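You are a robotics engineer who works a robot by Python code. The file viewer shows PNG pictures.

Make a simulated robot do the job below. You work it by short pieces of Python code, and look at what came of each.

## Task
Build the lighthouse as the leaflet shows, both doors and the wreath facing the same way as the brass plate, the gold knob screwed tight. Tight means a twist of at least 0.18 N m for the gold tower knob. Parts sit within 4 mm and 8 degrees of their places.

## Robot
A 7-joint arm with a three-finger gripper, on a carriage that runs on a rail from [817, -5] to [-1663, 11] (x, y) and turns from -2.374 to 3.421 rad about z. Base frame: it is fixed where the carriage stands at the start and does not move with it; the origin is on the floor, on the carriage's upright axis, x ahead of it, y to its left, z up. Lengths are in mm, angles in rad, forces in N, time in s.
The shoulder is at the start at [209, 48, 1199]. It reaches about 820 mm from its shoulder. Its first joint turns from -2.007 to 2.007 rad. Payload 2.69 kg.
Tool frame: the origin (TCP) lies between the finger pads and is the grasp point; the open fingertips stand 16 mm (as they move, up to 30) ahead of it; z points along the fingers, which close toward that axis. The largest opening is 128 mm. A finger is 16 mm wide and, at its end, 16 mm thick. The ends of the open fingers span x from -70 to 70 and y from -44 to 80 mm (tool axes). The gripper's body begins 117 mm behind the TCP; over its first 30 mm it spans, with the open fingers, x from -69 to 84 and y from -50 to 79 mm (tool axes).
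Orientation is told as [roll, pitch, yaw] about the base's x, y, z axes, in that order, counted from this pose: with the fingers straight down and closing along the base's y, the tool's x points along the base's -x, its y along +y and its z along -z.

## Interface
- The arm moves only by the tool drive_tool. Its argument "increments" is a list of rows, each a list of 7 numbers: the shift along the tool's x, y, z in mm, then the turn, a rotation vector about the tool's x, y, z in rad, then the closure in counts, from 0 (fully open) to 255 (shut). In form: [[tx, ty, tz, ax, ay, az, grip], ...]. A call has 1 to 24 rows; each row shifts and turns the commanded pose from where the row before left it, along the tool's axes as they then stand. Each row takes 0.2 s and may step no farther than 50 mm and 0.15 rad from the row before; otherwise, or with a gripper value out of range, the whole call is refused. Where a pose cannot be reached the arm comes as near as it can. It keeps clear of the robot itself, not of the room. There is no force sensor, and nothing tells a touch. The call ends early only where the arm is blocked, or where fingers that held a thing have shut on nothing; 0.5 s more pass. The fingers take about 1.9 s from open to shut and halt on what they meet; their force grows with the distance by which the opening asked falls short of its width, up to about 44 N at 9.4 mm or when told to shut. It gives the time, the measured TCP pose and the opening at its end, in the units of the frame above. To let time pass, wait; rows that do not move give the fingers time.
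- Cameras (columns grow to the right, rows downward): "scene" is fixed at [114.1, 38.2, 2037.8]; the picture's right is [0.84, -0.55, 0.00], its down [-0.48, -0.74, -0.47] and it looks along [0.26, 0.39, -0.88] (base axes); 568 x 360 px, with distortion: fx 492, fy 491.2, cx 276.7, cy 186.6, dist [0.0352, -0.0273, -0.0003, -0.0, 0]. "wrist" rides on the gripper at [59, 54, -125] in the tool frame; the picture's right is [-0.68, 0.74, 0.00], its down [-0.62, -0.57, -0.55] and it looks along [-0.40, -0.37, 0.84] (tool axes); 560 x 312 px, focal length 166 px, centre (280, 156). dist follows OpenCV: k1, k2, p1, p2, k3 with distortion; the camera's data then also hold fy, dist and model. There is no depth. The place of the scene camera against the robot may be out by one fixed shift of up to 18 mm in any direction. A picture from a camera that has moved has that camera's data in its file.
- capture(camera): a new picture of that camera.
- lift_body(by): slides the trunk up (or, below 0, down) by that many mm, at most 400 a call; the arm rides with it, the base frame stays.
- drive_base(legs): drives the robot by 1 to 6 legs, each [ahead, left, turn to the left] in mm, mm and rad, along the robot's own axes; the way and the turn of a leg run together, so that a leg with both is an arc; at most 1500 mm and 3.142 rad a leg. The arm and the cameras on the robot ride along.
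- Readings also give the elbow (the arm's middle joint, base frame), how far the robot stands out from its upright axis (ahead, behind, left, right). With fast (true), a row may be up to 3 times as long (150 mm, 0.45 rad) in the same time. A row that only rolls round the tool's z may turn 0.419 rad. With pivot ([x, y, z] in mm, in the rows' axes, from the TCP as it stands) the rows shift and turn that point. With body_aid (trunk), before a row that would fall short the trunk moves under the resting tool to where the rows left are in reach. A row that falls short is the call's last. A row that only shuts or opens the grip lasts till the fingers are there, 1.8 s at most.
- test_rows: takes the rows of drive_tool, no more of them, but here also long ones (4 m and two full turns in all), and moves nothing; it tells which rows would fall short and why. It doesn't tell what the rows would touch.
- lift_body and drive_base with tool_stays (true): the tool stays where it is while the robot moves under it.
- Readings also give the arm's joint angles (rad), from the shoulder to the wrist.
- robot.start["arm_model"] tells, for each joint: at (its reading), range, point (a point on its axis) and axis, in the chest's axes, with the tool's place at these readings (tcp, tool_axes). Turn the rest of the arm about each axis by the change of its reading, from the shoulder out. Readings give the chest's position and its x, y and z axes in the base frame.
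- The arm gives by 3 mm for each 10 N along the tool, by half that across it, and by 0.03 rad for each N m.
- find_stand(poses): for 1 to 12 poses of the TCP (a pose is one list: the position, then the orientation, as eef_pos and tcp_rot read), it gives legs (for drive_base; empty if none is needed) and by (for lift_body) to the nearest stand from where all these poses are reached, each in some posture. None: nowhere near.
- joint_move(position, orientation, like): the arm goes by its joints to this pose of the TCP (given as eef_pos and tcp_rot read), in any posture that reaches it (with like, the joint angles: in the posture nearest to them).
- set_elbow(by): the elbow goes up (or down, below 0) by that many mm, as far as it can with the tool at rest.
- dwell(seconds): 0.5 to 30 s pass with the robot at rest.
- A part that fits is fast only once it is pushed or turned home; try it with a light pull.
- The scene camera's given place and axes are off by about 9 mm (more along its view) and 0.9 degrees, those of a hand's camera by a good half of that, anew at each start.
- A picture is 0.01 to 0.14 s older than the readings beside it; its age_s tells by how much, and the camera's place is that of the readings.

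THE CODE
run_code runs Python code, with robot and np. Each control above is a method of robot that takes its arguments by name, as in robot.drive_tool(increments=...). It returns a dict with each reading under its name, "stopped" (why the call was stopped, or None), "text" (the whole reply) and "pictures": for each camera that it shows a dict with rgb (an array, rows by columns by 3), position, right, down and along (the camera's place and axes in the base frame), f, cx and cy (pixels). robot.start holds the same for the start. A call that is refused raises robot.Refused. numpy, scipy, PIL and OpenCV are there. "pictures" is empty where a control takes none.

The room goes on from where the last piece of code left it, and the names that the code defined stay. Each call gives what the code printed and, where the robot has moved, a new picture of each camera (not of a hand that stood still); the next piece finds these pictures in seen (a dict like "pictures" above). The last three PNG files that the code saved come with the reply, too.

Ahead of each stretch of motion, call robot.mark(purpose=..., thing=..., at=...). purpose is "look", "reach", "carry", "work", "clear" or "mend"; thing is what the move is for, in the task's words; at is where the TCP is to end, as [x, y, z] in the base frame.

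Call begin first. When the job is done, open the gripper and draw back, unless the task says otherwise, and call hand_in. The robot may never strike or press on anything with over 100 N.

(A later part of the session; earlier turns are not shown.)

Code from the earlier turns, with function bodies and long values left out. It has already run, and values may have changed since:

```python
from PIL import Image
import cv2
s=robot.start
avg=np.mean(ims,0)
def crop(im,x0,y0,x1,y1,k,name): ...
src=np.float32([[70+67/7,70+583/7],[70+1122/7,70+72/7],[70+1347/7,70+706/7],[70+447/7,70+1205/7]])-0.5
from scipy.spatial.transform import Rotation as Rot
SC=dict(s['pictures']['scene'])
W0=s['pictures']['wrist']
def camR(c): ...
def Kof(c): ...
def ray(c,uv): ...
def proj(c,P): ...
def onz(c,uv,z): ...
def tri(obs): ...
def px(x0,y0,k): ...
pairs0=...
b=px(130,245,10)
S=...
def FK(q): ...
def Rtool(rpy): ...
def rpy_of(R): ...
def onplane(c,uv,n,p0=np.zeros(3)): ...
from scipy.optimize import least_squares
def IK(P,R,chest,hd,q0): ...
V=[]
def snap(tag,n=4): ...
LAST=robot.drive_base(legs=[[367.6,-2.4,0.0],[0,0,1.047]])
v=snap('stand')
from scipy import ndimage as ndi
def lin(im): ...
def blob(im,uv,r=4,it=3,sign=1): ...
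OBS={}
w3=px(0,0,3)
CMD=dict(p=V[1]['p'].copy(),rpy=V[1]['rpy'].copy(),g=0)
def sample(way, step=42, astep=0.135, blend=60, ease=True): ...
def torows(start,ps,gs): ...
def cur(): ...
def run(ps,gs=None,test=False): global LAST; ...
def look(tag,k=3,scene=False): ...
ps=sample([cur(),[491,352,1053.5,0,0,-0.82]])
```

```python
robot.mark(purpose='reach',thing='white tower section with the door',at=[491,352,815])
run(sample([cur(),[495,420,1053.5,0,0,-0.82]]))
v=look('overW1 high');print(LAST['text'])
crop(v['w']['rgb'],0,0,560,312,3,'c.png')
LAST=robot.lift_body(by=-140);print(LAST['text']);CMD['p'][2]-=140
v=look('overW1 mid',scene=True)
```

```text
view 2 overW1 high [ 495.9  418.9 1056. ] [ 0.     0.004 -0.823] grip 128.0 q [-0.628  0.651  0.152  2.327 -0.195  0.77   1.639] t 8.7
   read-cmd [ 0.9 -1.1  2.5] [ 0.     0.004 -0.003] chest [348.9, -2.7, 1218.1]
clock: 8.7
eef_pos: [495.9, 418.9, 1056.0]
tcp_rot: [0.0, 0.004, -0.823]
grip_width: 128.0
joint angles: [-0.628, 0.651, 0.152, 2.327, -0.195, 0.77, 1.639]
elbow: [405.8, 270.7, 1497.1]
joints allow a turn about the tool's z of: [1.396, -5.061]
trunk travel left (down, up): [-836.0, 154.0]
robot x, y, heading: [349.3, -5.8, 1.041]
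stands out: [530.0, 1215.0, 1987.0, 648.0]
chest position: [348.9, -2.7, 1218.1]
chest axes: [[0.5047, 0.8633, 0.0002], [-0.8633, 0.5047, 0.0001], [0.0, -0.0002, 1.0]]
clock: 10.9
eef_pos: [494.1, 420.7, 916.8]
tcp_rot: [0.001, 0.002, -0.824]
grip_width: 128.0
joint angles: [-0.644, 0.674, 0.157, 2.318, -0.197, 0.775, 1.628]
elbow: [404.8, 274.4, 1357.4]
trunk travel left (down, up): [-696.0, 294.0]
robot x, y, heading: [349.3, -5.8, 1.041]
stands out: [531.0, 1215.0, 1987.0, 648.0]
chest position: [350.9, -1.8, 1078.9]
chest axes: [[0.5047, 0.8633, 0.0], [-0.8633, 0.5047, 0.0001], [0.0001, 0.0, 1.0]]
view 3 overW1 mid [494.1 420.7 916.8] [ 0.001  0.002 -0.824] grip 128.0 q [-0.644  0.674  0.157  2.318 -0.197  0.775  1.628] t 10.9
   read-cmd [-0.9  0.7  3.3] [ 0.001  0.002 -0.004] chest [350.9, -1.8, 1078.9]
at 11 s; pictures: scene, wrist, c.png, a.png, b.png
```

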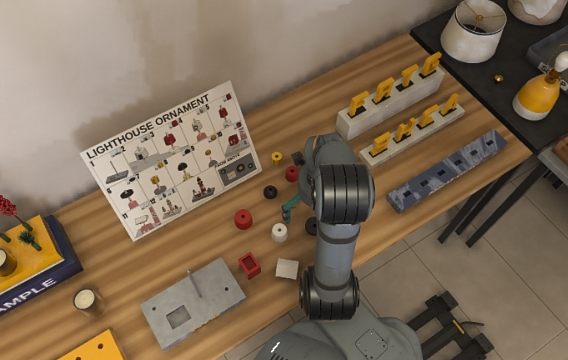

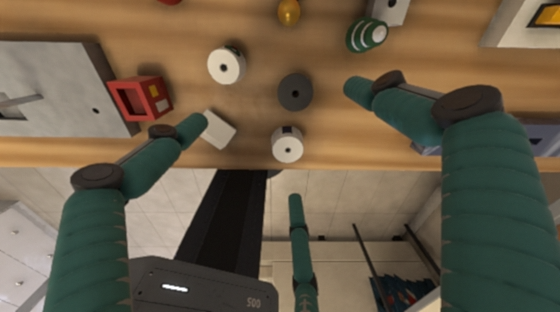

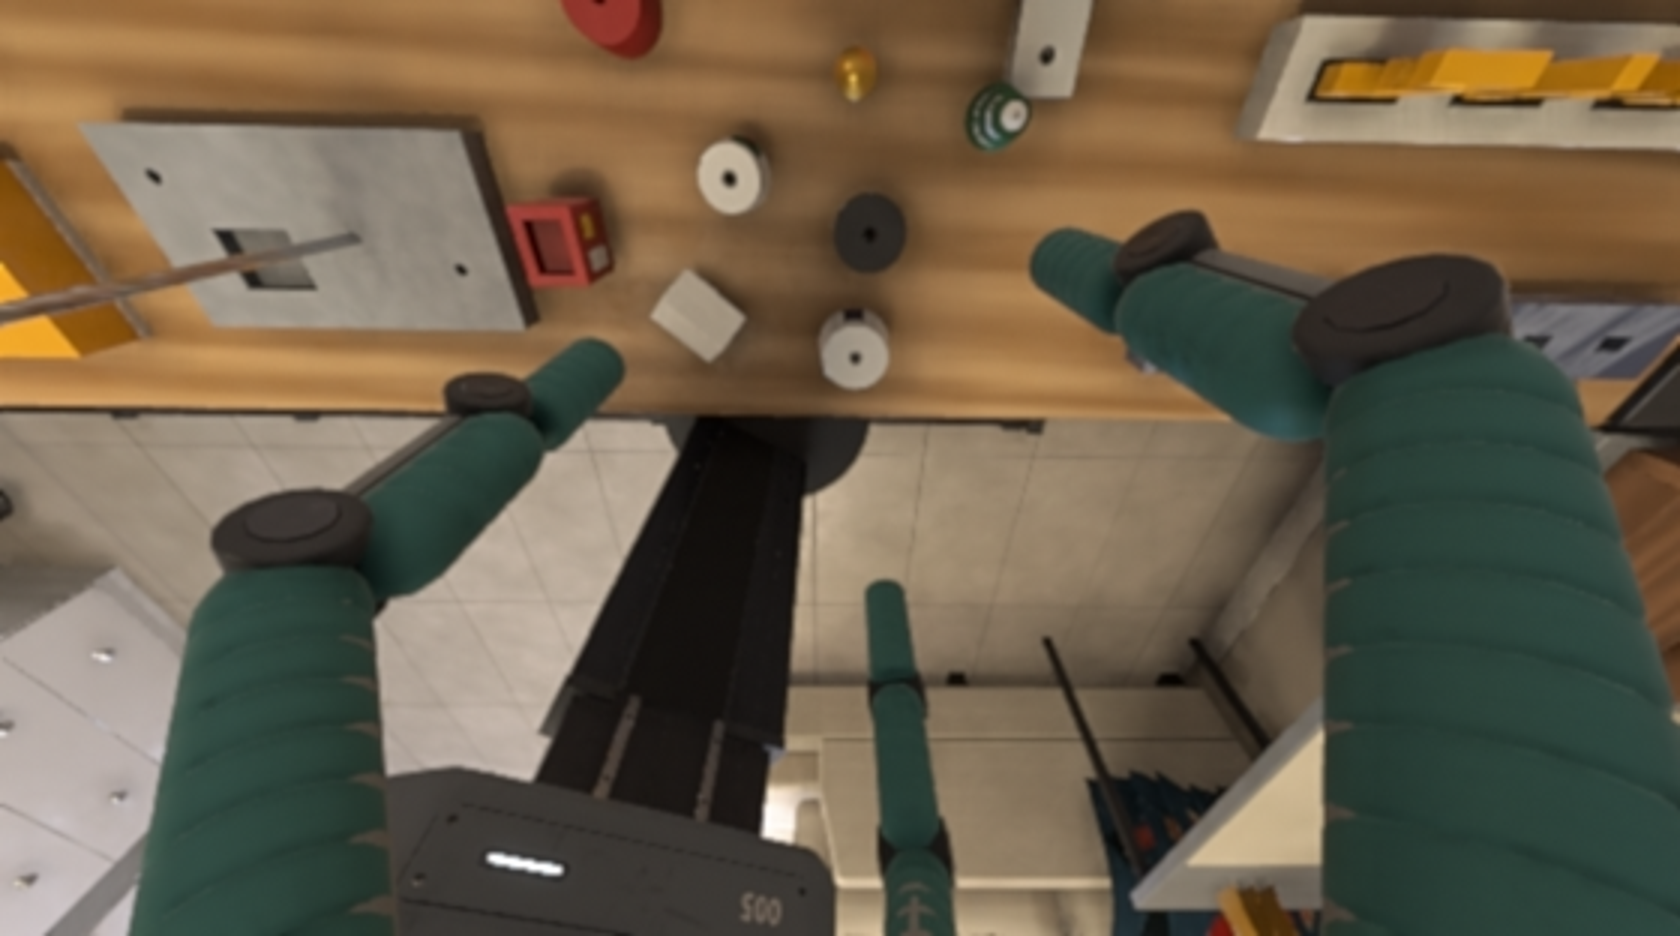

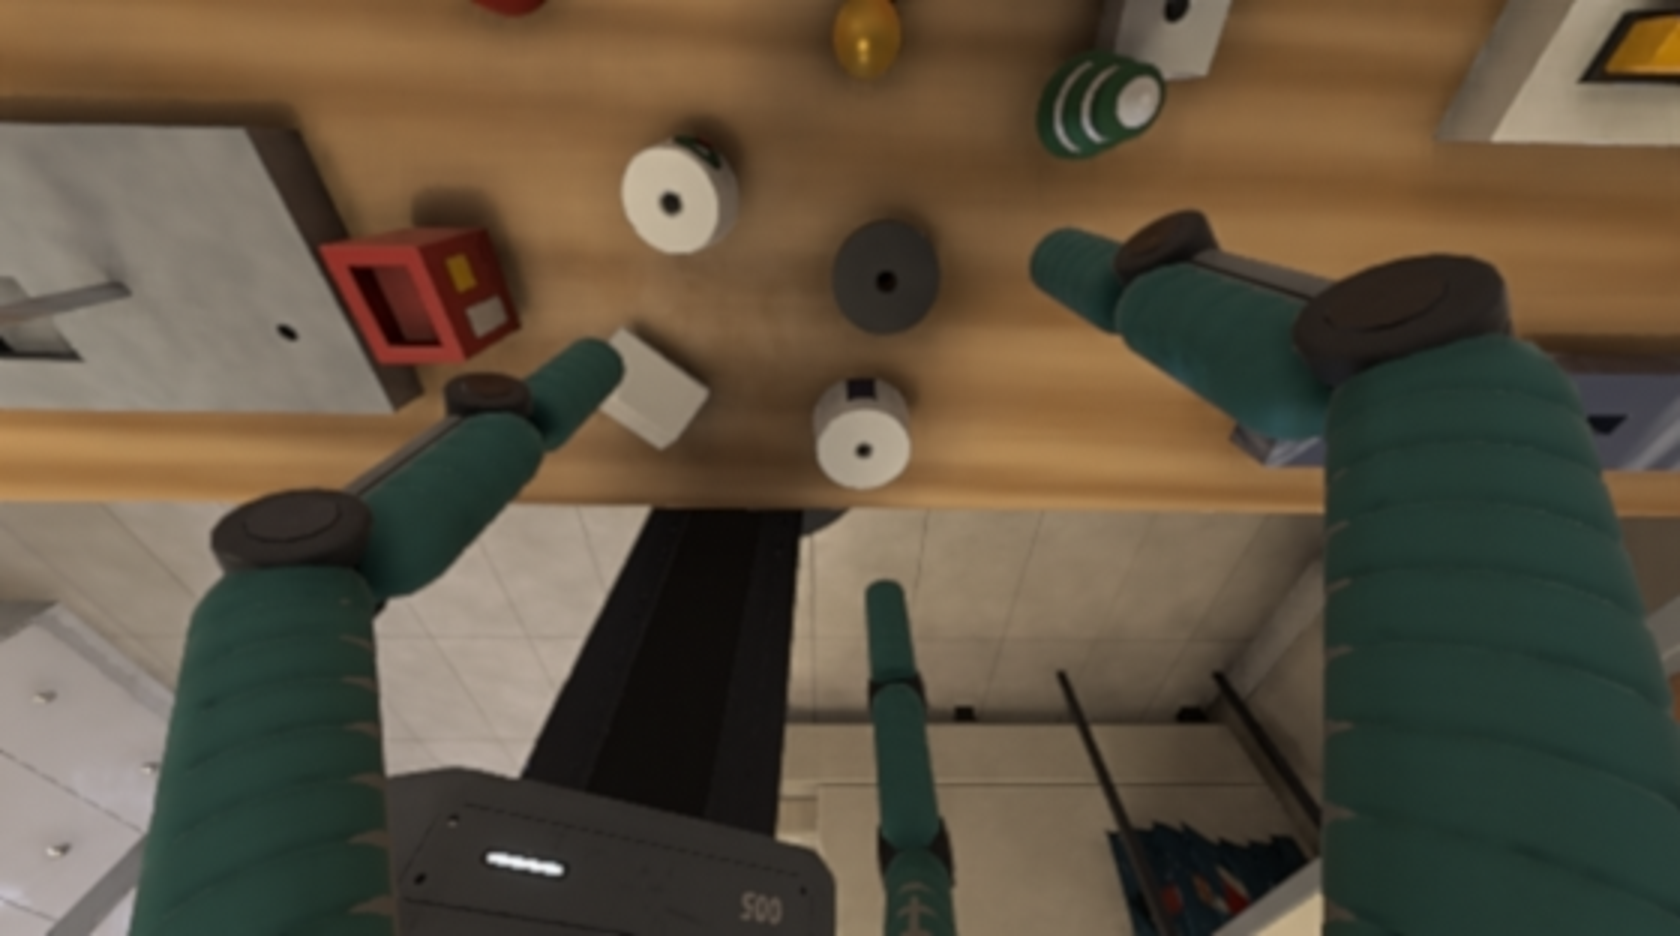

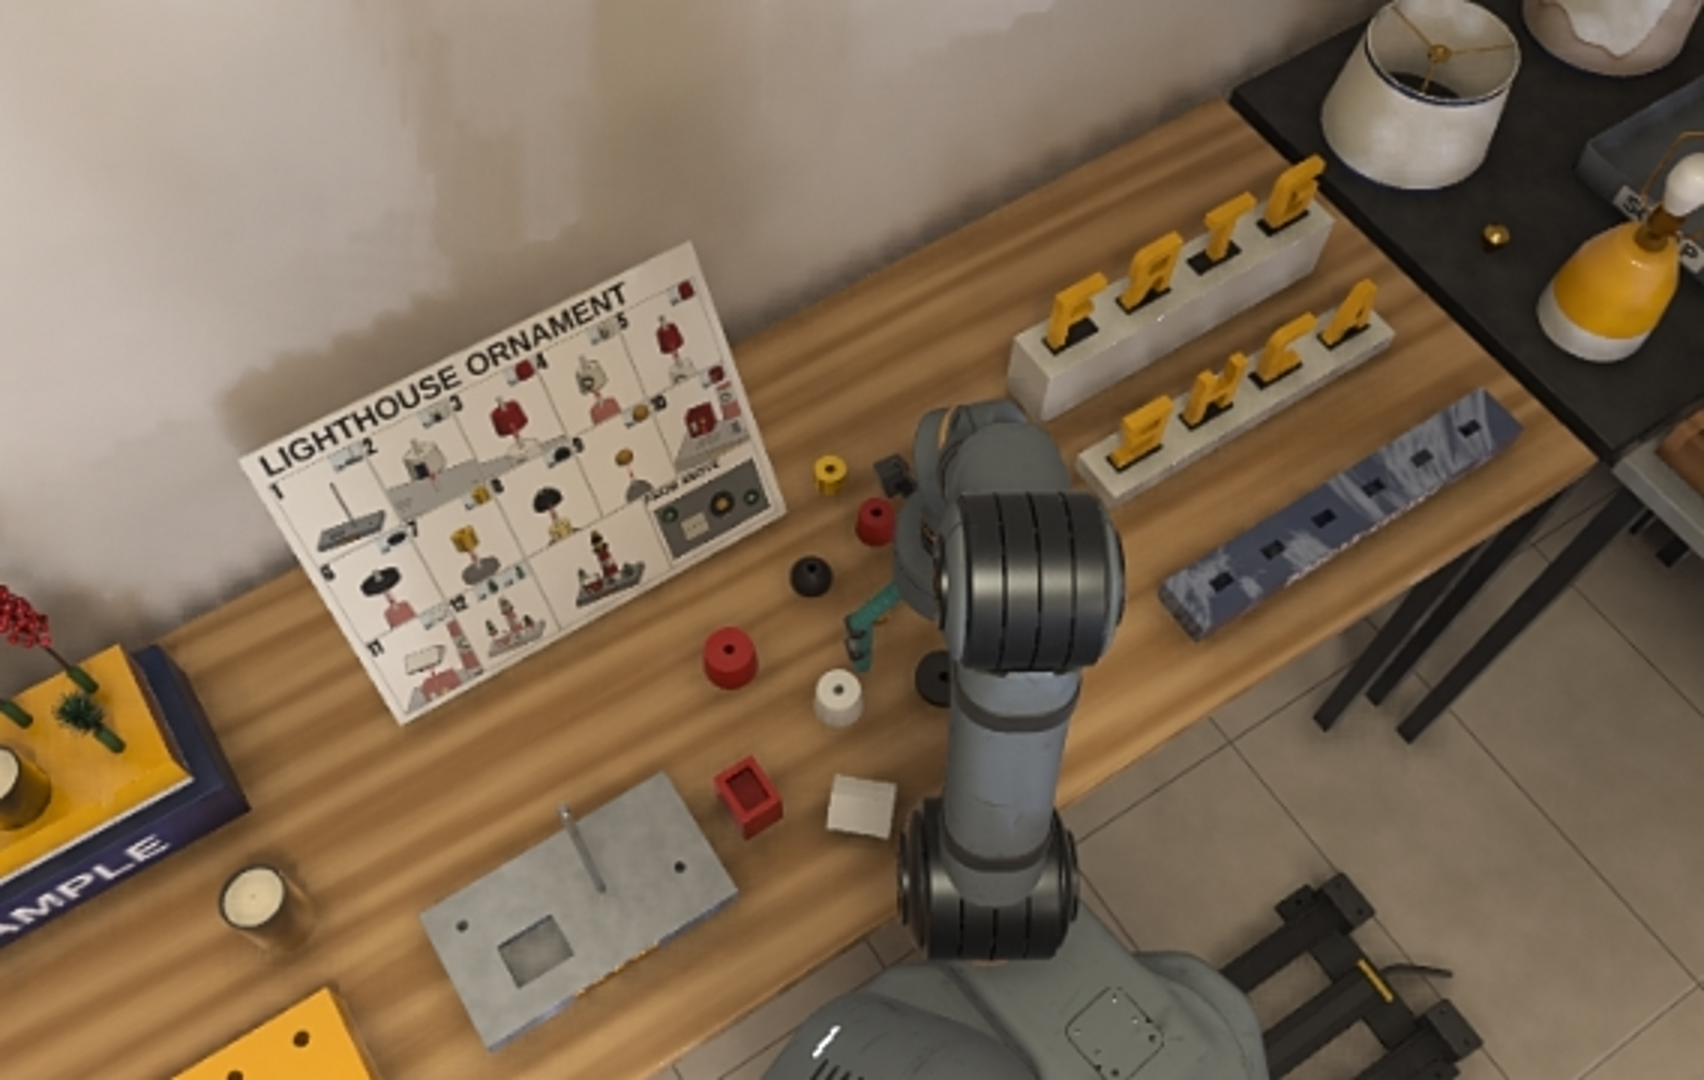

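```python
def addblobs(i,L):
    for k,p,r in L: OBS[i,k]=blob(V[i]['w']['rgb'],w3(*p),r)
def addpts(i,L,f=None):
    for k,p in L: OBS[i,k]=(f or w3)(*p)
addblobs(2,[('W1',(855,357),4),('disc',(869,234),4.5),('W2',(729,178),5),('hR',(461,270),4),('hL',(154,176),5),('blk2',(1047,55),5)])
addpts(2,[('b1',(80,124)),('b2',(461,130)),('b3',(524,330)),('b4',(216,325)),('p1',(213,229)),('p3',(316,290))])
addblobs(3,[('W1',(863,450),5),('disc',(885,281),6),('W2',(671,203),6),('hR',(288,332),5.5)])
addpts(3,[('b2',(244,128)),('b3',(394,412)),('h4',(320,245)),('h3',(379,362)),('h2',(463,363)),('h1',(417,247)),('r2',(710,393)),('r3',(662,449)),('r1',(624,328))])
addpts(2,[('h4',(505,205)),('h3',(532,286)),('h2',(589,286)),('h1',(567,206)),('r2',(746,318)),('r3',(710,363)),('r1',(688,269)),('r4',(650,316))])
for k,(p,q) in pairs0.items():
    if k!='barTL': OBS[0,k]=p;OBS['S',k]=q
addpts(1,[('standtop',(652,466)),('standbot',(660,455)),('tcorner',(456,682))])
addpts(2,[('standtop',(1256,141)),('standbot',(1238,137)),('hole',(1537,343))]);del OBS[2,'hole']
addpts(3,[('standtop',(1491,141)),('standbot',(1436,137))])
# finger silhouettes in the wrist picture
im=V[3]['w']['rgb']
crop(im,165,100,225,160,14,'a.png');crop(im,335,65,395,125,14,'b.png');crop(im,270,185,330,245,14,'c.png')
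for v in V:
    hd=np.arctan2(v['r']['chest axes'][0][1],v['r']['chest axes'][0][0]);Rc=Rot.from_euler('z',hd).as_matrix()
    p,R,_=FK(v['q']);print(v['p']-Rc@p,v['r']['chest position'],rpy_of(Rc@R)-v['rpy'],v['R'].T@(v['w']['position']-v['p']),Rot.from_matrix(v['R'].T@camR(v['w'])).as_rotvec()*1000)
```

```text
[   0.094   -0.212 1218.701] [-0.6, -0.1, 1218.4] [0.001 0.    0.   ] [  59.446   54.235 -124.954] [-293.934 -664.875 2237.386]
[ 350.488   -1.5   1217.401] [349.1, -2.4, 1218.1] [ 0.001  0.    -0.003] [  60.802   55.527 -124.756] [-293.749 -668.597 2236.973]
[ 351.156   -1.934 1219.624] [348.9, -2.7, 1218.1] [-0.001 -0.001 -0.001] [  60.214   54.433 -123.96 ] [-292.992 -666.908 2234.836]
[ 349.239   -0.569 1080.133] [350.9, -1.8, 1078.9] [-0.002  0.001  0.003] [  58.412   53.144 -124.13 ] [-292.979 -669.345 2230.148]
at 11 s; pictures: a.png, b.png, c.png
```

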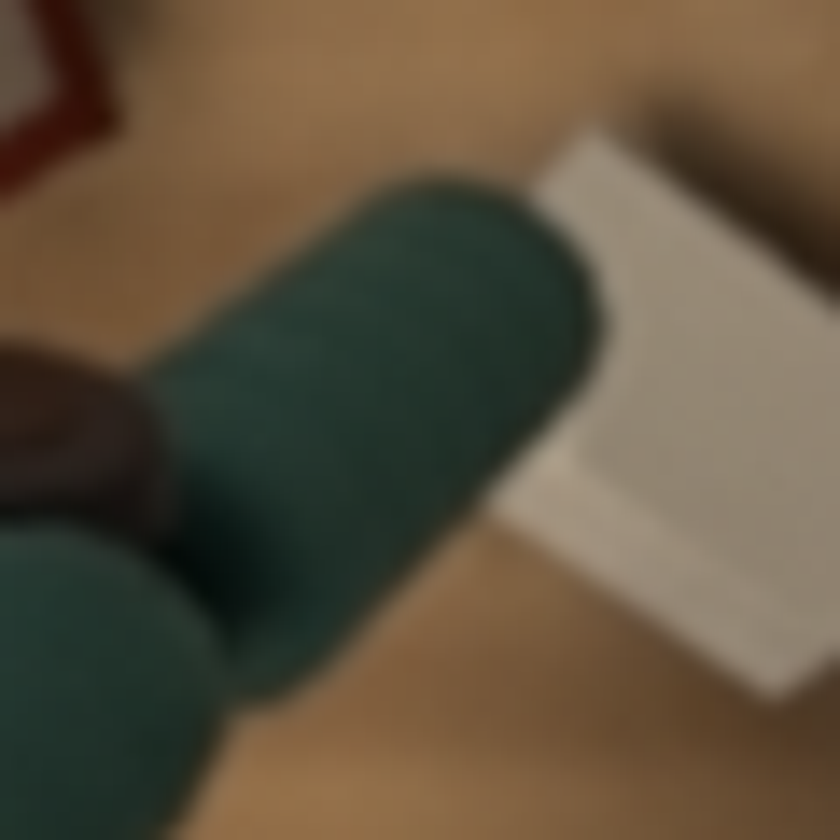

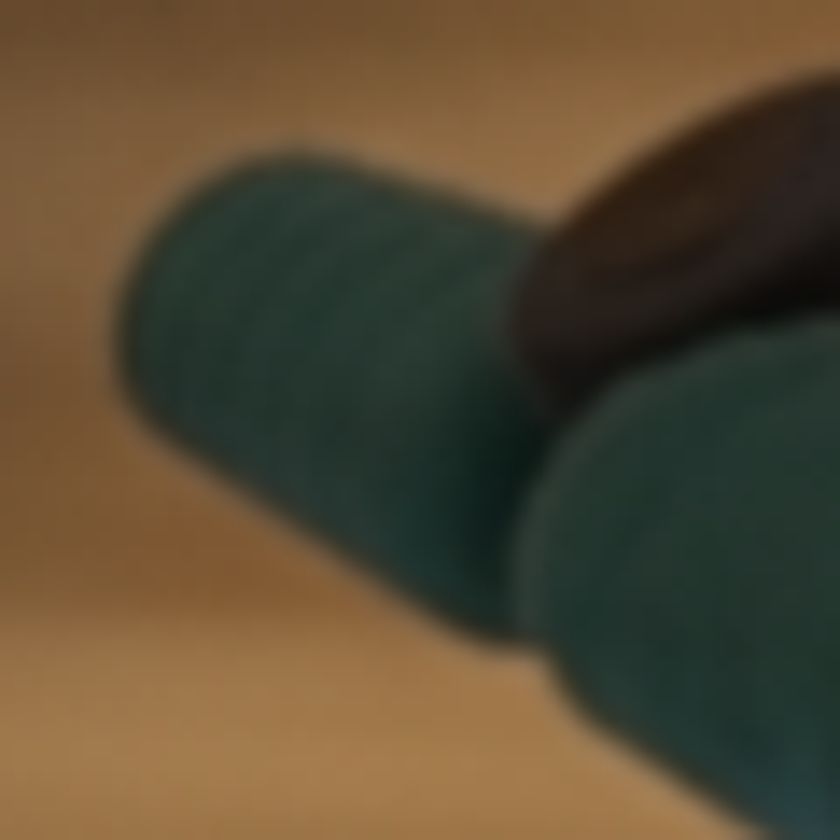

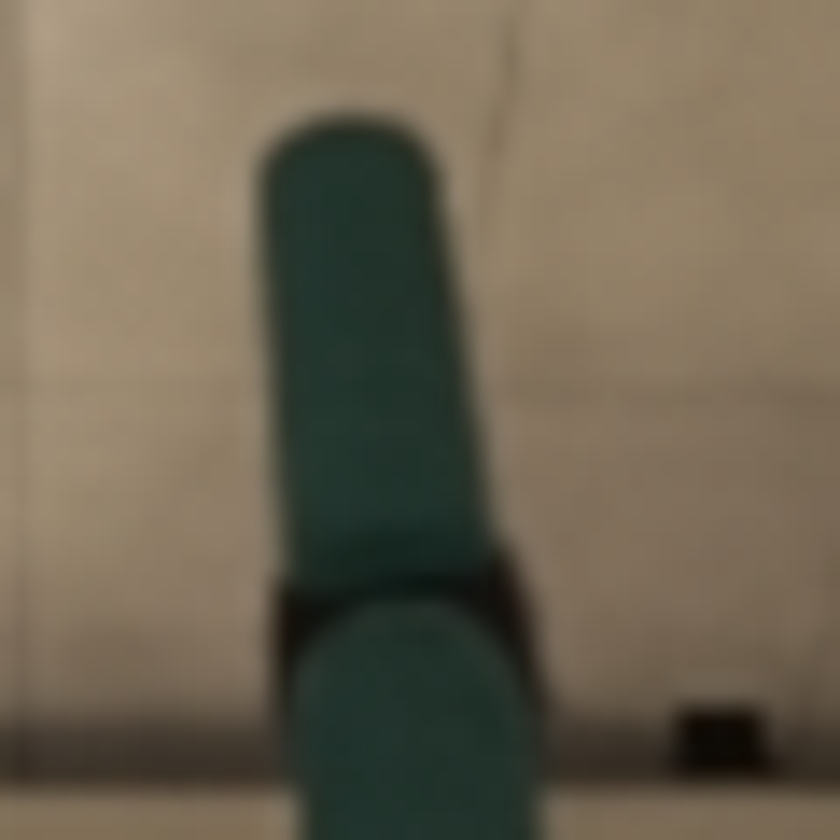

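```python
def fkpose(v):
    hd=np.arctan2(v['r']['chest axes'][0][1],v['r']['chest axes'][0][0]);Rc=Rot.from_euler('z',hd).as_matrix()
    p,R,_=FK(v['q']);return Rc@p,Rc@R
for v in V:
    p,R=fkpose(v);print(v['w']['position']-p-R@np.array([59.4,54.3,-124.7]),Rot.from_matrix(R.T@camR(v['w'])).as_rotvec()*1000)
def nominal():
    global TN,RN
    TN=np.mean([v['R'].T@(v['w']['position']-v['p']) for v in V],0)
    RN=Rot.from_matrix([v['R'].T@camR(v['w']) for v in V]+[fkpose(v)[1].T@camR(v['w']) for v in V]).mean().as_matrix()
nominal()
def tool(v):
    R=camR(v['w'])@RN.T;return v['w']['position']-R@TN,R
def mk(c,pos,R,f=None):
    d=dict(c);d['position']=pos;d['right'],d['down'],d['along']=R.T
    if f: d['f']=f
    return d
def pj(c,P):
    q=(np.atleast_2d(P)-c['position'])@np.array([c['right'],c['down'],c['along']]).T
    x=q[:,0]/q[:,2];y=q[:,1]/q[:,2]
    if 'dist' in c:
        k1,k2,p1,p2,k3=c['dist'];r2=x*x+y*y;k=1+k1*r2+k2*r2*r2
        x,y=x*k+2*p1*x*y+p2*(r2+2*x*x),y*k+p1*(r2+2*y*y)+2*p2*x*y
    return np.c_[c['f']*x+c['cx'],c.get('fy',c['f'])*y+c['cy']]
FA=np.radians([-30,90,210])
TIPS=[px(165,100,14)(468,312),px(335,65,14)(278,305),px(270,185,14)(350,200)]
HOLES={'W1','R1','W2','R2','disc','lant','dome','blk1','blk2','hL','hR'}
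SCR=camR(SC);PT={}
sc8=px(235,0,8)
STIP=[(1,1,sc8(201,998)),(1,0,sc8(565,1152))]
def BA(verbose=True,tipw=0.6):
    global HE,SCc,CAM,PT,WTc,TP
    nominal()
    vs=sorted({i for i,k in OBS if i!='S'})
    names=sorted({k for i,k in OBS if sum(1 for j,kk in OBS if kk==k)>1})
    for k in names:
        if k not in PT: PT[k]=tri([(SC if i=='S' else V[i]['w'],uv) for (i,kk),uv in OBS.items() if kk==k])[0]
    T={i:tool(V[i]) for i in range(len(V))}
    G={i:([names.index(k) for (j,k) in OBS if j==i and k in names],np.array([uv for (j,k),uv in OBS.items() if j==i and k in names]),np.array([0.15 if k in HOLES else 0.45 for (j,k) in OBS if j==i and k in names])) for i in vs+['S']}
    def un(x):
        sc=mk(SC,SC['position']+x[0:3],Rot.from_rotvec(x[3:6]/1000).as_matrix()@SCR)
        wt=mk(W0,TN+x[6:9],Rot.from_rotvec(x[9:12]/1000).as_matrix()@RN,W0['f']+x[12]);wt['cx']=279.5+x[13];wt['cy']=155.5+x[14]
        cams={'S':sc};tp={}
        for i in (range(len(V)) if un.all else vs):
            d=x[15+6*vs.index(i):21+6*vs.index(i)] if i in vs else np.zeros(6)
            p,R=T[i];R=Rot.from_rotvec(d[3:]/1000).as_matrix()@R;p=p+d[:3];tp[i]=(p,R)
            cams[i]=mk(wt,p+R@wt['position'],R@np.array([wt['right'],wt['down'],wt['along']]).T);cams[i]['rgb']=V[i]['w']['rgb']
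        return cams,wt,x[15+6*len(vs):].reshape(-1,3),tp
    un.all=False
    def f(x):
        cams,wt,P,tp=un(x)
        r=[x[0:3]/14,x[3:6]/12,x[6:9]/4,x[9:12]/7,x[12:13]/0.3,x[13:15]/0.4,(x[15:15+6*len(vs)].reshape(-1,6)/np.array([.3,.3,.3,1,1,1])).ravel()]
        for i,(idx,uv,sg) in G.items():
            if len(idx): r.append(((pj(cams[i],P[idx])-uv)/sg[:,None]).ravel())
        tips=np.c_[72*np.cos(FA),72*np.sin(FA),[9]*3]
        r.append(((pj(wt,tips)-np.array(TIPS))/tipw).ravel())
        for i,j,uv in STIP: r.append((pj(cams['S'],T[i][0]+T[i][1]@tips[j])[0]-uv)/0.5)
        for grp in (['b1','b2','b3','b4','hL','hR','p1','p2','p3','p4'],['h1','h2','h3','h4'],['blk1','blk2']):
            z=np.array([P[names.index(k)][2] for k in grp if k in names]);r.append((z-z.mean())/0.2)
        return np.concatenate(r)
    x0=np.r_[np.zeros(15+6*len(vs)),np.concatenate([PT[k] for k in names])]
    if 'HE' in globals(): x0[:15]=HE
    r=least_squares(f,x0,loss='soft_l1',f_scale=2,max_nfev=30);un.all=True
    CAM,WTc,P,TP=un(r.x);SCc=CAM['S'];HE=r.x[:15]
    sd=np.sqrt(np.diag(np.linalg.inv(r.jac.T@r.jac)))
    for k,p in zip(names,P): PT[k]=p
    print('rms',np.sqrt(np.mean(r.fun**2)),'\nHE',HE,'\nsd',sd[:15])
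    if verbose:
        print(r.x[15:15+6*len(vs)].reshape(-1,6))
        for k,p,e in zip(names,P,sd[15+6*len(vs):].reshape(-1,3)): print(k,p.round(1),e.round(1))
        print('tips',pj(WTc,np.c_[72*np.cos(FA),72*np.sin(FA),[9]*3])-np.array(TIPS))
    for (i,k),uv in OBS.items():
        if k in names:
            e=pj(CAM[i],PT[k])[0]-uv
            if np.abs(e).max()>(0.4 if k in HOLES else 1.0): print('res',i,k,e)
BA()
```

```text
[   0.026   -0.148 1218.888] [-293.625 -666.108 2236.984]
[ 348.661   -2.247 1217.388] [-294.152 -669.091 2234.102]
[ 350.615   -1.392 1218.982] [-292.615 -665.283 2233.98 ]
[ 349.069   -2.172 1079.62 ] [-293.863 -668.5   2233.607]
rms 0.5686367305211486 
HE [ 7.016 -1.108  6.662 -4.908 -3.26  -2.411 -2.94  -5.779  4.202  1.477 -9.611 -3.522  0.071  0.03  -0.102] 
sd [3.883 5.53  3.613 4.083 2.698 2.627 0.515 0.497 0.625 1.976 1.883 2.3   0.276 0.272 0.355]
[[-0.064 -0.018 -0.009 -0.221 -0.045  0.25 ]
 [-0.083 -0.041  0.101 -0.113  0.497 -0.427]
 [-0.196 -0.462 -0.102 -1.364  0.358  1.368]
 [ 0.306  0.551 -0.023  0.721 -0.571 -0.86 ]]
R2 [555.5 604.7 798.9] [0.7 0.6 2.3]
W1 [507.  347.1 799.3] [0.5 0.7 1.2]
W2 [421.5 469.  799.7] [0.4 0.4 1.4]
b1 [ 12.9 495.  791. ] [1.7 1.3 1.3]
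b2 [250.7 493.7 791. ] [1.  0.7 1.3]
b3 [248.9 364.8 791. ] [1.1 0.9 1.3]
b4 [ 11.5 366.5 791. ] [1.8 1.4 1.3]
blk1 [620.2 594.8 783.5] [0.8 0.7 1.9]
blk2 [619.2 534.8 783.5] [0.7 0.5 1.9]
disc [516.2 433.6 779.7] [0.4 0.5 1.4]
dome [472.4 592.3 790.4] [0.4 0.5 1.9]
h1 [320.  454.  817.3] [0.9 0.6 1.3]
h2 [319.7 404.7 817.4] [0.9 0.8 1.3]
h3 [281.1 404.8 817.4] [1.  0.8 1.3]
h4 [281.2 454.3 817.3] [1.  0.7 1.3]
hL [ 38.1 466.4 791.1] [1.4 1.1 1.3]
hR [217.5 408.9 791. ] [1.  0.7 1.2]
hole [787.3 363.1 796.3] [5.2 3.9 9.1]
lant [547.1 674.2 792.2] [1.  1.1 3.5]
p1 [ 54.8 434.5 791. ] [1.6 1.2 1.3]
p3 [104.2 393.7 791. ] [1.5 1.2 1.3]
r1 [379.9 408.5 778.1] [0.9 0.8 2.1]
r2 [420.1 371.8 778.4] [0.8 0.9 2.1]
r3 [385.8 333.7 777.5] [0.9 1.  1.9]
r4 [343.9 372.4 778. ] [1.1 1.  2.5]
standbot [767.1 495.6 762.6] [1.  0.9 1.5]
standtop [764.8 494.2 787.9] [1.  0.9 1.4]
tcorner [1211.7  270.4  767.6] [3.6 2.2 2.7]
tips [[-0.086 -0.024]
 [-0.108  0.738]
 [ 0.17  -0.184]]
at 11 s; pictures: none, as the robot has not moved
```

```python
def edges(im,uv,nrm,rng=2.5,wt=None):
    ts=np.arange(-rng-1,rng+1.01,0.1)
    X=uv[:,0,None]+nrm[:,0,None]*ts;Y=uv[:,1,None]+nrm[:,1,None]*ts
    a=np.stack([ndi.map_coordinates(im[...,c],[Y,X],order=3,mode='nearest') for c in range(3)],-1)
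    g=ndi.gaussian_filter1d(a,4,axis=1,order=1)*10
    g=np.linalg.norm(g,axis=2) if wt is None else g@np.array(wt,float)
    g=g[:,10:-10];t=ts[10:-10];j=g.argmax(1);m=g.max(1)
    ok=(j>0)&(j<len(t)-1)&(uv[:,0]>3)&(uv[:,1]>3)&(uv[:,0]<im.shape[1]-4)&(uv[:,1]<im.shape[0]-4)
    return uv+nrm*t[j][:,None],m,ok
def circ(c,r,a0=0,a1=360,n=48,R=np.eye(3)):
    a=np.radians(np.linspace(a0,a1,n));return np.array(c)+r*np.c_[np.cos(a),np.sin(a),0*a]@R.T
def seg(a,b,n=12,m=0.12): return np.array(a)+np.linspace(m,1-m,n)[:,None]*(np.array(b)-np.array(a))
def fmask(im):
    r,g,b=[im[...,i] for i in range(3)]
    return ndi.binary_dilation((g>1.22*r)&(b>1.05*r)&(g>22),iterations=2)
def fit(model,x0,ims,cams,rngs=(3,2,1.2),prior=None,minm=6,mask=True,quiet=False):
    x=np.array(x0,float);x00=x.copy();MS=[fmask(im) if mask else np.zeros(im.shape[:2],bool) for im in ims]
    for rg in rngs:
        D=[]
        for im,c,M in zip(ims,cams,MS):
            for cu in model(x,c):
                uv=pj(c,cu);t=np.gradient(uv,axis=0);n=np.c_[t[:,1],-t[:,0]];n/=np.linalg.norm(n,axis=1)[:,None]+1e-12
                e,m,ok=edges(im,uv,n,rg);ii=np.clip(e.round().astype(int),0,[im.shape[1]-1,im.shape[0]-1])
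                D.append((e,n,(ok&(m>minm)&~M[ii[:,1],ii[:,0]])*np.minimum(m/20,1)))
        def f(x):
            cs=[pj(c,cu) for c in cams for cu in model(x,c)]
            r=[((u-e)*n).sum(1)*w for u,(e,n,w) in zip(cs,D)]
            if prior is not None: r.append(0.3*(x-x00)/np.array(prior))
            return np.concatenate(r)
        r=least_squares(f,x,loss='cauchy',f_scale=0.3);x=r.x
    if not quiet: print('fit',x.round(2),'sd',(0.3*np.sqrt(np.diag(np.linalg.pinv(r.jac.T@r.jac)))).round(2),'n',int(sum((w>0).sum() for e,n,w in D)),'mad',np.median(np.abs(r.fun[r.fun!=0])).round(2))
    return x
def over(im,c,curves,name=None,box=None,k=None,pad=14,size=900):
    us=[pj(c,cu) for cu in curves];a=np.vstack(us)
    if box is None: box=[int(max(0,a[:,0].min()-pad)),int(max(0,a[:,1].min()-pad)),int(min(im.shape[1],a[:,0].max()+pad)),int(min(im.shape[0],a[:,1].max()+pad))]
    x0,y0,x1,y1=box;k=k or max(1,int(size/max(x1-x0,y1-y0)))
    o=np.array(Image.fromarray(np.clip(im[y0:y1,x0:x1],0,255).astype(np.uint8)).resize(((x1-x0)*k,(y1-y0)*k),Image.BICUBIC))
    for u in us:
        for p in u: cv2.circle(o,(int((p[0]+.5-x0)*k),int((p[1]+.5-y0)*k)),2,(0,255,255),-1)
    if name: Image.fromarray(o).save(name);print(name,box,k)
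    return o
def tile(L,name):
    h=max(a.shape[0] for a in L);Image.fromarray(np.hstack([np.pad(a,((0,h-a.shape[0]),(0,4),(0,0))) for a in L])).save(name)
def frustum(x,c,R=np.eye(3)):
    # x,y,ztop,rtop,h,rbot,rhole
    C=np.array(x[:3]);rt,h,rb,rh=x[3:7];d=R.T@(c['position']-C);az=np.degrees(np.arctan2(d[1],d[0]));D=np.hypot(d[0],d[1])
    k=(rt-(rb-rt)/h*d[2])/D
    out=[circ(C,rt,R=R),circ(C,rh,n=16,R=R)]
    w=np.degrees(np.arccos(np.clip(k,-.99,.99)));B=C-R[:,2]*h
    out.append(circ(B,rb,az-w,az+w,24,R))
    for sgn in (-1,1): out.append(seg(circ(C,rt,az+sgn*w,az+sgn*w,1,R)[0],circ(B,rb,az+sgn*w,az+sgn*w,1,R)[0],6))
    return out
CAM['S']['rgb']=avg
def fitv(model,x0,vs,**k): return fit(model,x0,[CAM[i]['rgb'] for i in vs],[CAM[i] for i in vs],**k)
F={}
F['W1']=fitv(frustum,[*PT['W1'],26,34,29,4.5],['S',1,2,3])
F['W2']=fitv(frustum,[*PT['W2'],20,34,22,4.5],['S',2,3])
F['R2']=fitv(frustum,[*PT['R2'],16,34,19,4.5],['S',1])
F['disc']=fitv(frustum,[*PT['disc'],26,14,26,4.5],['S',1,2,3])
F['R1']=fitv(frustum,[*onz(SCc,OBS['S','R1'],799.5),23,34,26,4.5],['S',2])
tile([over(CAM[i]['rgb'],CAM[i],frustum(F['W1'],CAM[i]),size=600) for i in (1,2,3)],'a.png')
for i,p in (('S',b(707,515)),(2,w3(355,238)),(3,w3(121,289))): print(onz(CAM[i],p,791))
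for z in (990,1000,1010,1020,1030): print(onz(SCc,b(574,240),z))
crop(avg,178,260,212,304,24,'b.png')
```

```text
fit [506.93 347.06 799.75  25.87  34.38  29.16   4.1 ] sd [0.06 0.12 0.23 0.06 0.47 0.12 0.11] n 378 mad 0.1
fit [421.42 468.92 799.72  20.    31.25  23.4    4.09] sd [0.08 0.07 0.32 0.07 0.9  0.2  0.09] n 268 mad 0.12
fit [555.31 604.61 798.84  16.85  34.48  19.01   4.22] sd [0.19 0.17 0.63 0.14 0.9  0.21 0.18] n 191 mad 0.1
fit [515.87 433.36 779.27  26.96  10.68  26.66   4.61] sd [0.07 0.08 0.38 0.07 0.88 0.13 0.13] n 380 mad 0.13
fit [359.03 558.49 799.38  22.76  34.08  25.63   4.44] sd [0.12 0.18 0.46 0.13 0.93 0.22 0.27] n 133 mad 0.1
[151.828 428.968 791.   ]
[151.416 429.82  791.   ]
[151.335 429.417 791.   ]
[152.509 437.132 990.   ]
[ 152.211  433.338 1000.   ]
[ 151.913  429.544 1010.   ]
[ 151.615  425.751 1020.   ]
[ 151.318  421.957 1030.   ]
at 11 s; pictures: a.png, b.png
```

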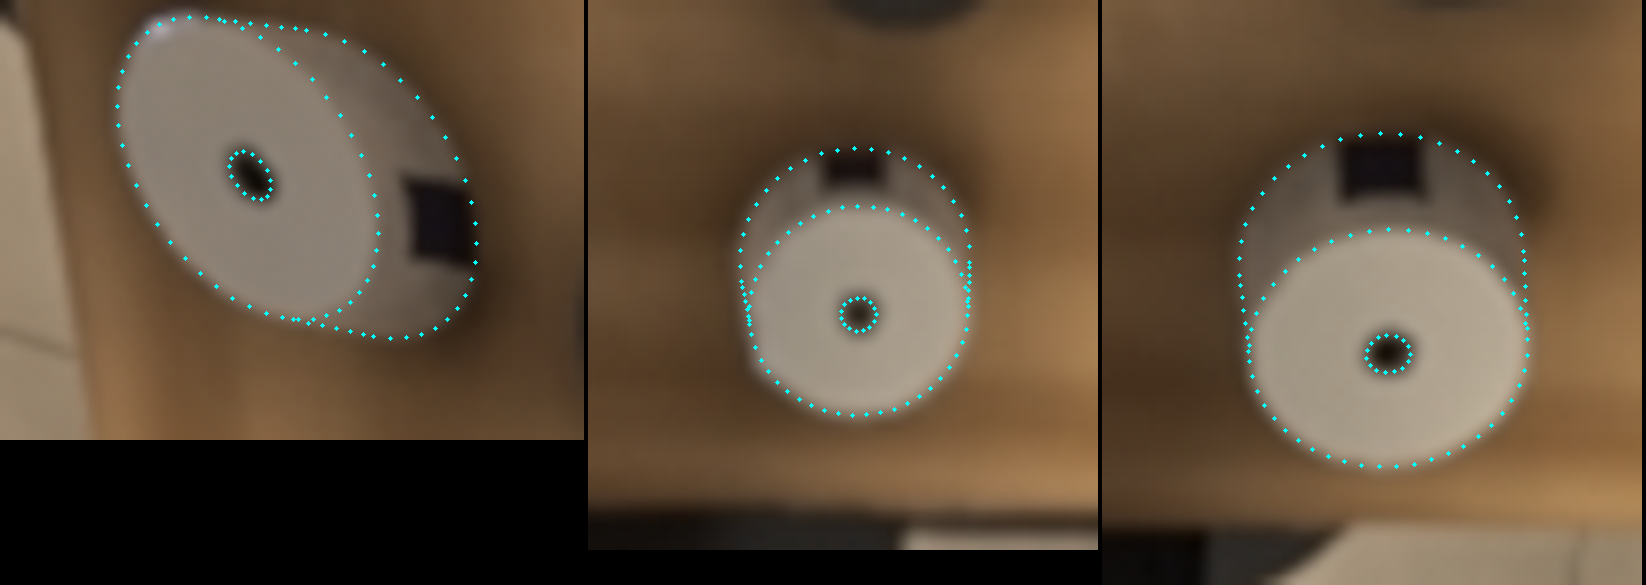

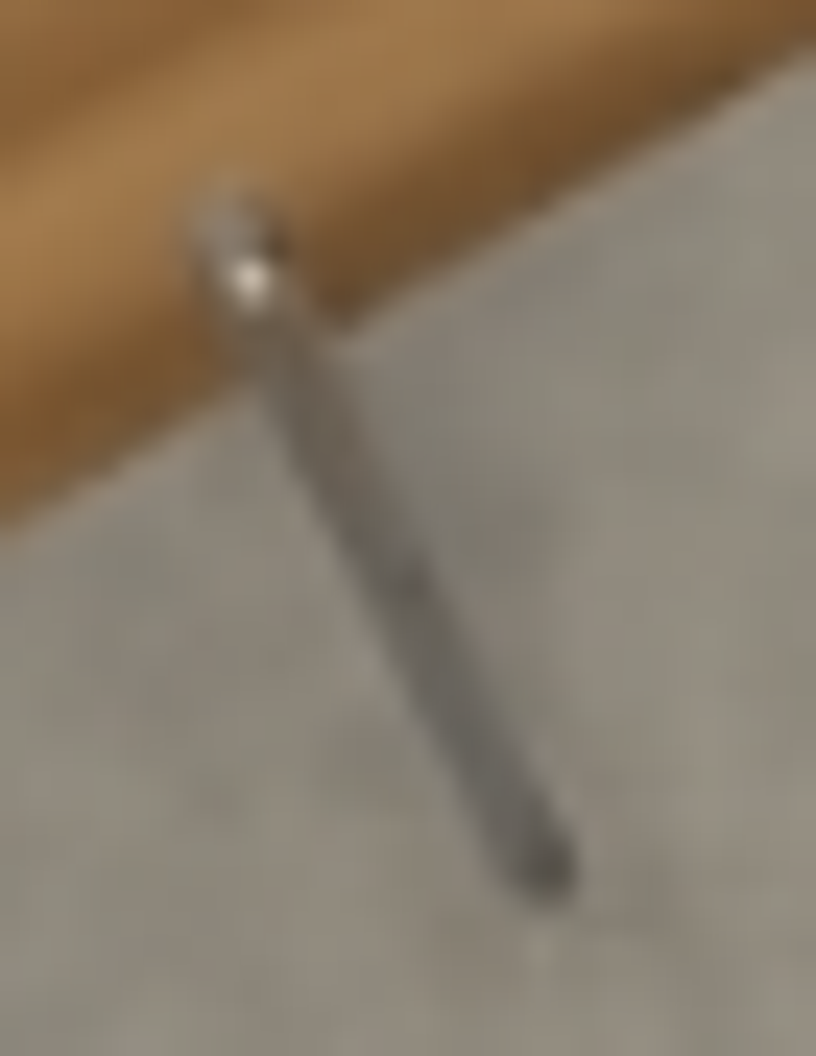

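```python
def unwrap(im,c,x,R=np.eye(3),a0=0,a1=180,k=5):
    A,T=np.meshgrid(np.radians(np.arange(a0,a1,1/k)),np.linspace(0,1,200));r=x[3]+(x[5]-x[3])*T
    P=np.array(x[:3])+np.stack([r*np.cos(A),r*np.sin(A),-x[4]*T],-1).reshape(-1,3)@R.T
    uv=pj(c,P).reshape(*A.shape,2).astype(np.float32)
    return cv2.remap(np.asarray(im,np.float32),uv[...,0],uv[...,1],cv2.INTER_CUBIC)
def dooraz(im,c,x,az,R=np.eye(3),rows=(100,170),half=35):
    u=unwrap(im,c,x,R,az-half,az+half)[rows[0]:rows[1]].mean((0,2));aa=np.arange(az-half,az+half,.2)[:len(u)]
    bg=np.interp(aa,[aa[15],aa[-15]],[u[:30].mean(),u[-30:].mean()]);w=1-u/bg;w=np.clip(w/w.max(),.3,.7)-.3
    return (aa*w).sum()/w.sum()
print([dooraz(CAM[i]['rgb'],CAM[i],F['W1'],90) for i in (1,2,3)])
print('base dir',np.degrees(np.arctan2(*(PT['b2']-PT['b1']+PT['b3']-PT['b4'])[1::-1])))
def cnt(w): return 255*(1-w/128)
OFF=np.zeros(3)
def ramp(n,g0,g1,frac=0.7): return list(np.interp(np.arange(1,n+1),[0,max(1,n*frac)],[g0,g1]))
print([TP[i][0]-V[i]['cmd'][:3] for i in (1,2,3)],[rpy_of(TP[i][1])-V[i]['cmd'][3:] for i in (1,2,3)])
CMD['p']=CMD['p']+np.array([0,0,2.3])
robot.mark(purpose='reach',thing='white tower section with the door',at=[507,347,814])
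ps=sample([cur(),[507,347,870,0,0,-0.82],[507,347,814,0,0,-0.82]],step=28,blend=30)
run(ps,ramp(len(ps),0,cnt(80)))
v=look('at W1 open')
```

```text
[np.float64(92.91131456533424), np.float64(92.70640663539167), np.float64(92.78359966338574)]
base dir -0.3586678044152501
[array([-1.535, -0.476,  0.462]), array([ 0.407, -1.072,  1.872]), array([-0.548, -0.744,  3.101])] [array([ 0.   , -0.001, -0.003]), array([-0.001,  0.004, -0.002]), array([-0.001,  0.002, -0.001])]
view 4 at W1 open [506.6 346.4 815.7] [ 0.002  0.    -0.824] grip 79.9 q [-0.932  1.293  0.478  2.478 -0.049  0.211  1.445] t 12.8
   read-cmd [-0.4 -0.6  1.7] [ 0.002  0.    -0.004] chest [350.7, -1.9, 1078.5]
at 13 s; pictures: scene, wrist, a.png
```

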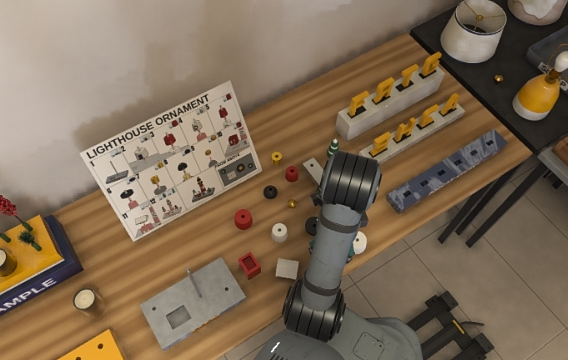

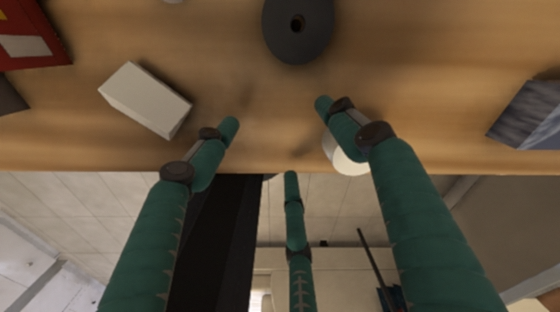

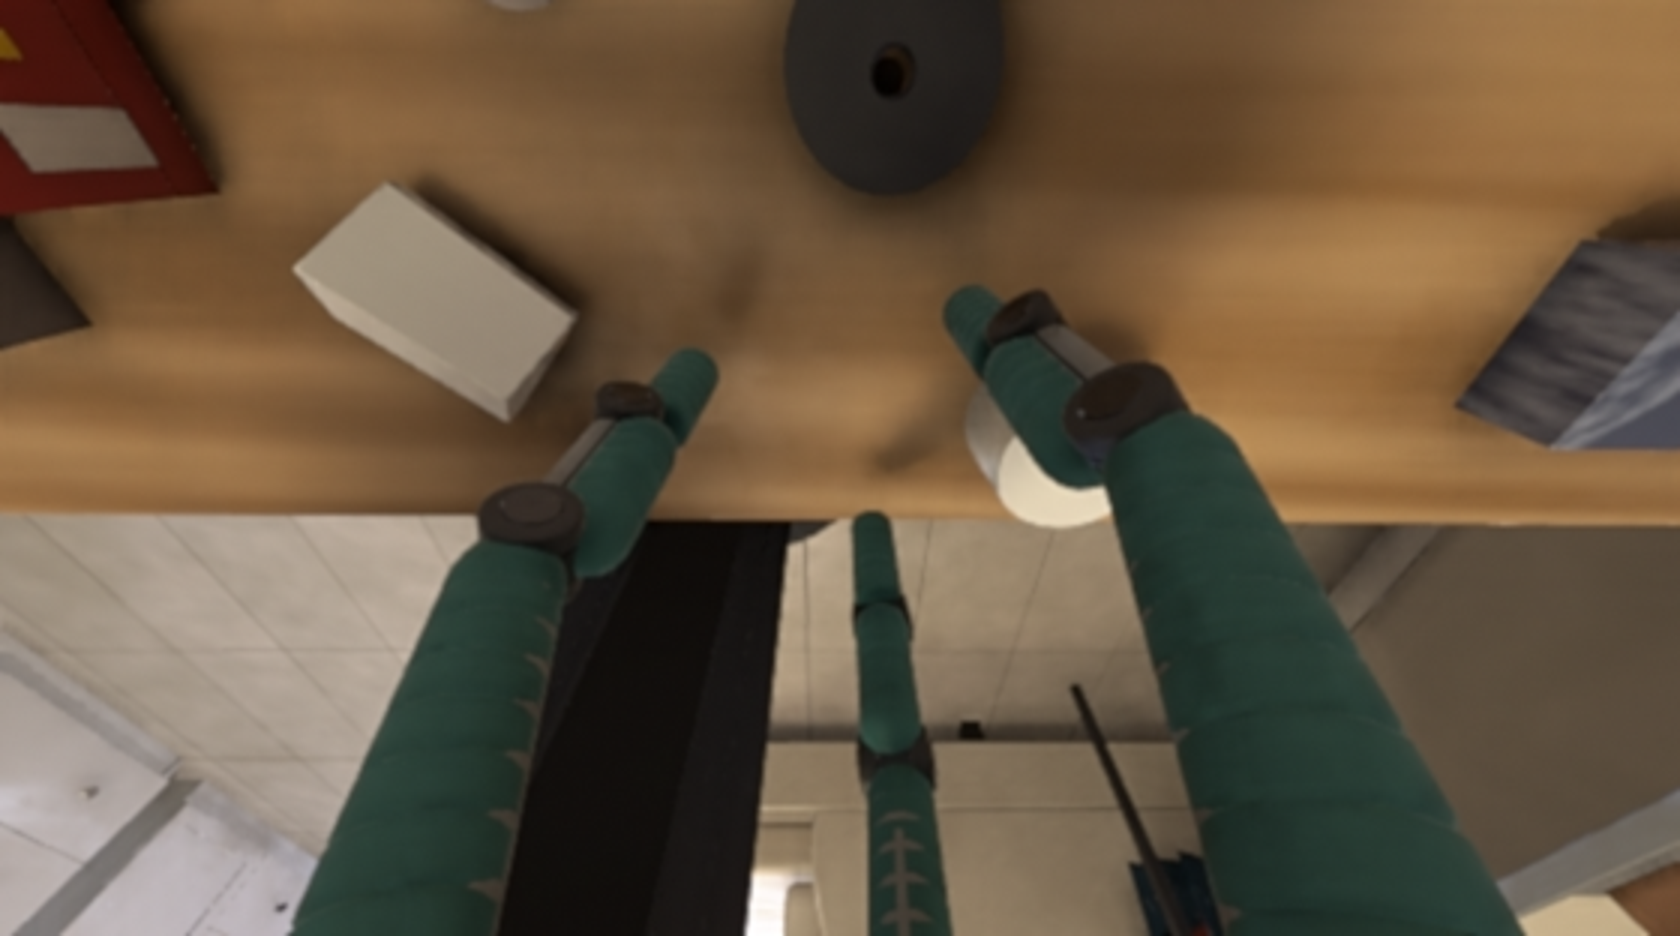

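```python
print(ps);print(LAST['text'])
addblobs(4,[('disc',(892,70),13)])
addpts(4,[('r1',(389,183)),('r2',(579,317)),('ridge1',(291,268)),('ridge2',(504,422))])
BA(False)
sc=V[4]['sc']
print(onz(CAM[4],w3(1057,478),799.7))
x=fit(lambda x,c:frustum([x[0],x[1],799.7,26,35,29,4.2],c),[572,325],[V[4]['w']['rgb']],[CAM[4]],rngs=(6,4,2,1.2))
xx=[x[0],x[1],799.7,26,35,29,4.2]
tile([over(V[4]['w']['rgb'],CAM[4],frustum(xx,CAM[4]),size=700),over(sc,SCc,frustum(xx,SCc),size=700)],'a.png')
print('edge',onz(CAM[4],w3(1400,524),765),onz(CAM[4],w3(300,515),765))
```

```text
[[496.412 411.412 910.412   0.      0.     -0.82 ]
 [499.235 394.235 899.635   0.      0.     -0.82 ]
 [502.765 372.765 886.165   0.      0.     -0.82 ]
 [505.774 354.458 868.855   0.      0.     -0.82 ]
 [506.989 347.068 844.708   0.      0.     -0.82 ]
 [507.    347.    824.236   0.      0.     -0.82 ]
 [507.    347.    814.      0.      0.     -0.82 ]]
clock: 12.8
eef_pos: [506.6, 346.4, 815.7]
tcp_rot: [0.002, 0.0, -0.824]
grip_width: 79.9
joint angles: [-0.932, 1.293, 0.478, 2.478, -0.049, 0.211, 1.445]
elbow: [442.6, 296.4, 1316.4]
joints allow a turn about the tool's z of: [1.571, -4.538]
trunk travel left (down, up): [-696.0, 294.0]
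robot x, y, heading: [349.3, -5.8, 1.041]
stands out: [473.0, 1215.0, 1987.0, 648.0]
chest position: [350.7, -1.9, 1078.5]
chest axes: [[0.5047, 0.8633, 0.0002], [-0.8633, 0.5047, 0.0], [-0.0001, -0.0001, 1.0]]
rms 0.6030512529053944 
HE [ 6.082 -1.138 11.037 -6.181 -2.499 -3.342 -3.187 -5.137  3.886  2.421 -9.522 -2.526  0.224  0.178 -0.063] 
sd [3.867 5.481 3.264 4.056 2.693 2.352 0.455 0.427 0.633 1.931 1.841 2.022 0.292 0.258 0.349]
[575.981 326.531 799.7  ]
fit [569.63 330.06] sd [0.33 0.32] n 16 mad 0.25
edge [754.422 277.99  765.   ] [270.822 281.758 765.   ]
at 13 s; pictures: a.png
```

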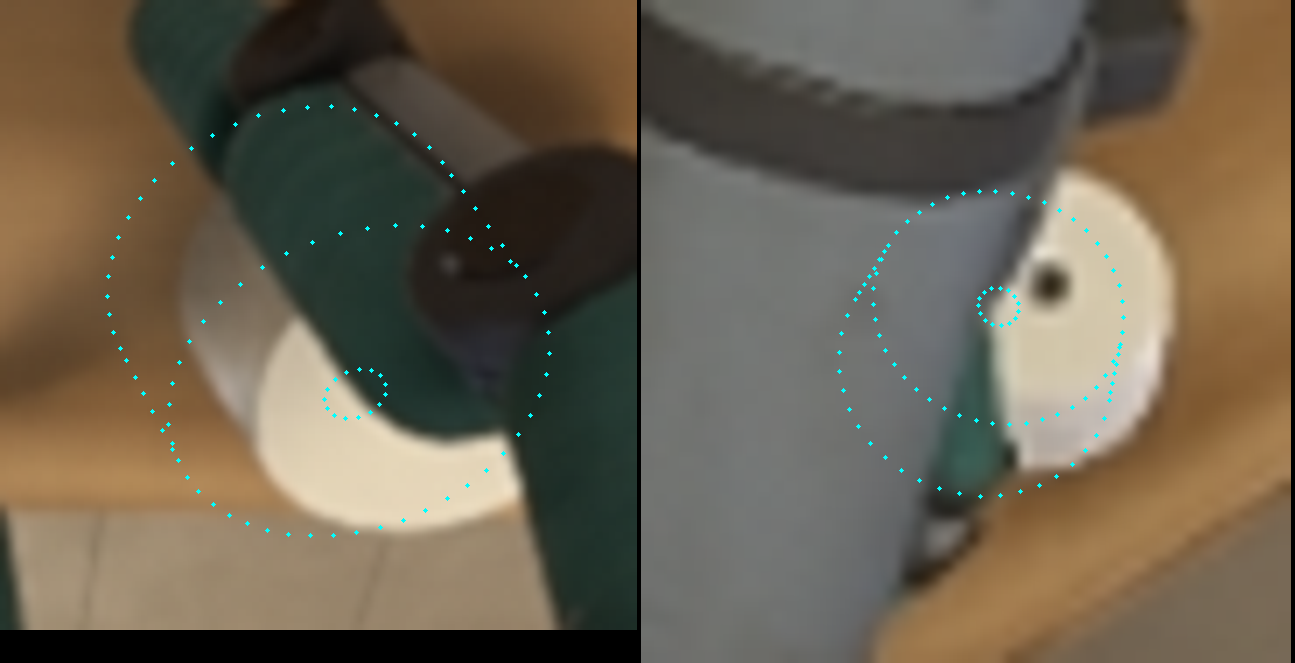

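```python
pW=onz(SCc,blob(sc,(358.5,241.5),3.5),799.7);print(pW)
for p in ((690,372),(972,312),(872,528)): P=onz(WTc,w3(*p),22);print(P,np.hypot(*P[:2]))
robot.mark(purpose='mend',thing='white tower section with the door',at=[float(pW[0]),float(pW[1]),848])
c=cur()
ps=sample([c,[512,346,858,0,0,-0.82],[pW[0],pW[1],852,0,0,-0.82]],step=14,blend=14)
run(ps,ramp(len(ps),CMD['g'],cnt(92)))
v=look('over W1 again')
```

```text
[580.234 330.888 799.7  ]
[ 42.61  -24.789  22.   ] 49.29603065578423
[-0.046 48.51  22.   ] 48.51005377787338
[-41.86  -24.358  22.   ] 48.4313579335689
view 5 over W1 again [579.5 331.2 850.1] [-0.005  0.001 -0.82 ] grip 91.6 q [-0.838  1.391  0.424  2.271 -0.133  0.524  1.176] t 15.2
   read-cmd [-0.734  0.312 -1.9  ] [-0.005  0.001  0.   ] chest [350.9, -1.8, 1079.2]
at 15 s; pictures: scene, wrist, a.png
```

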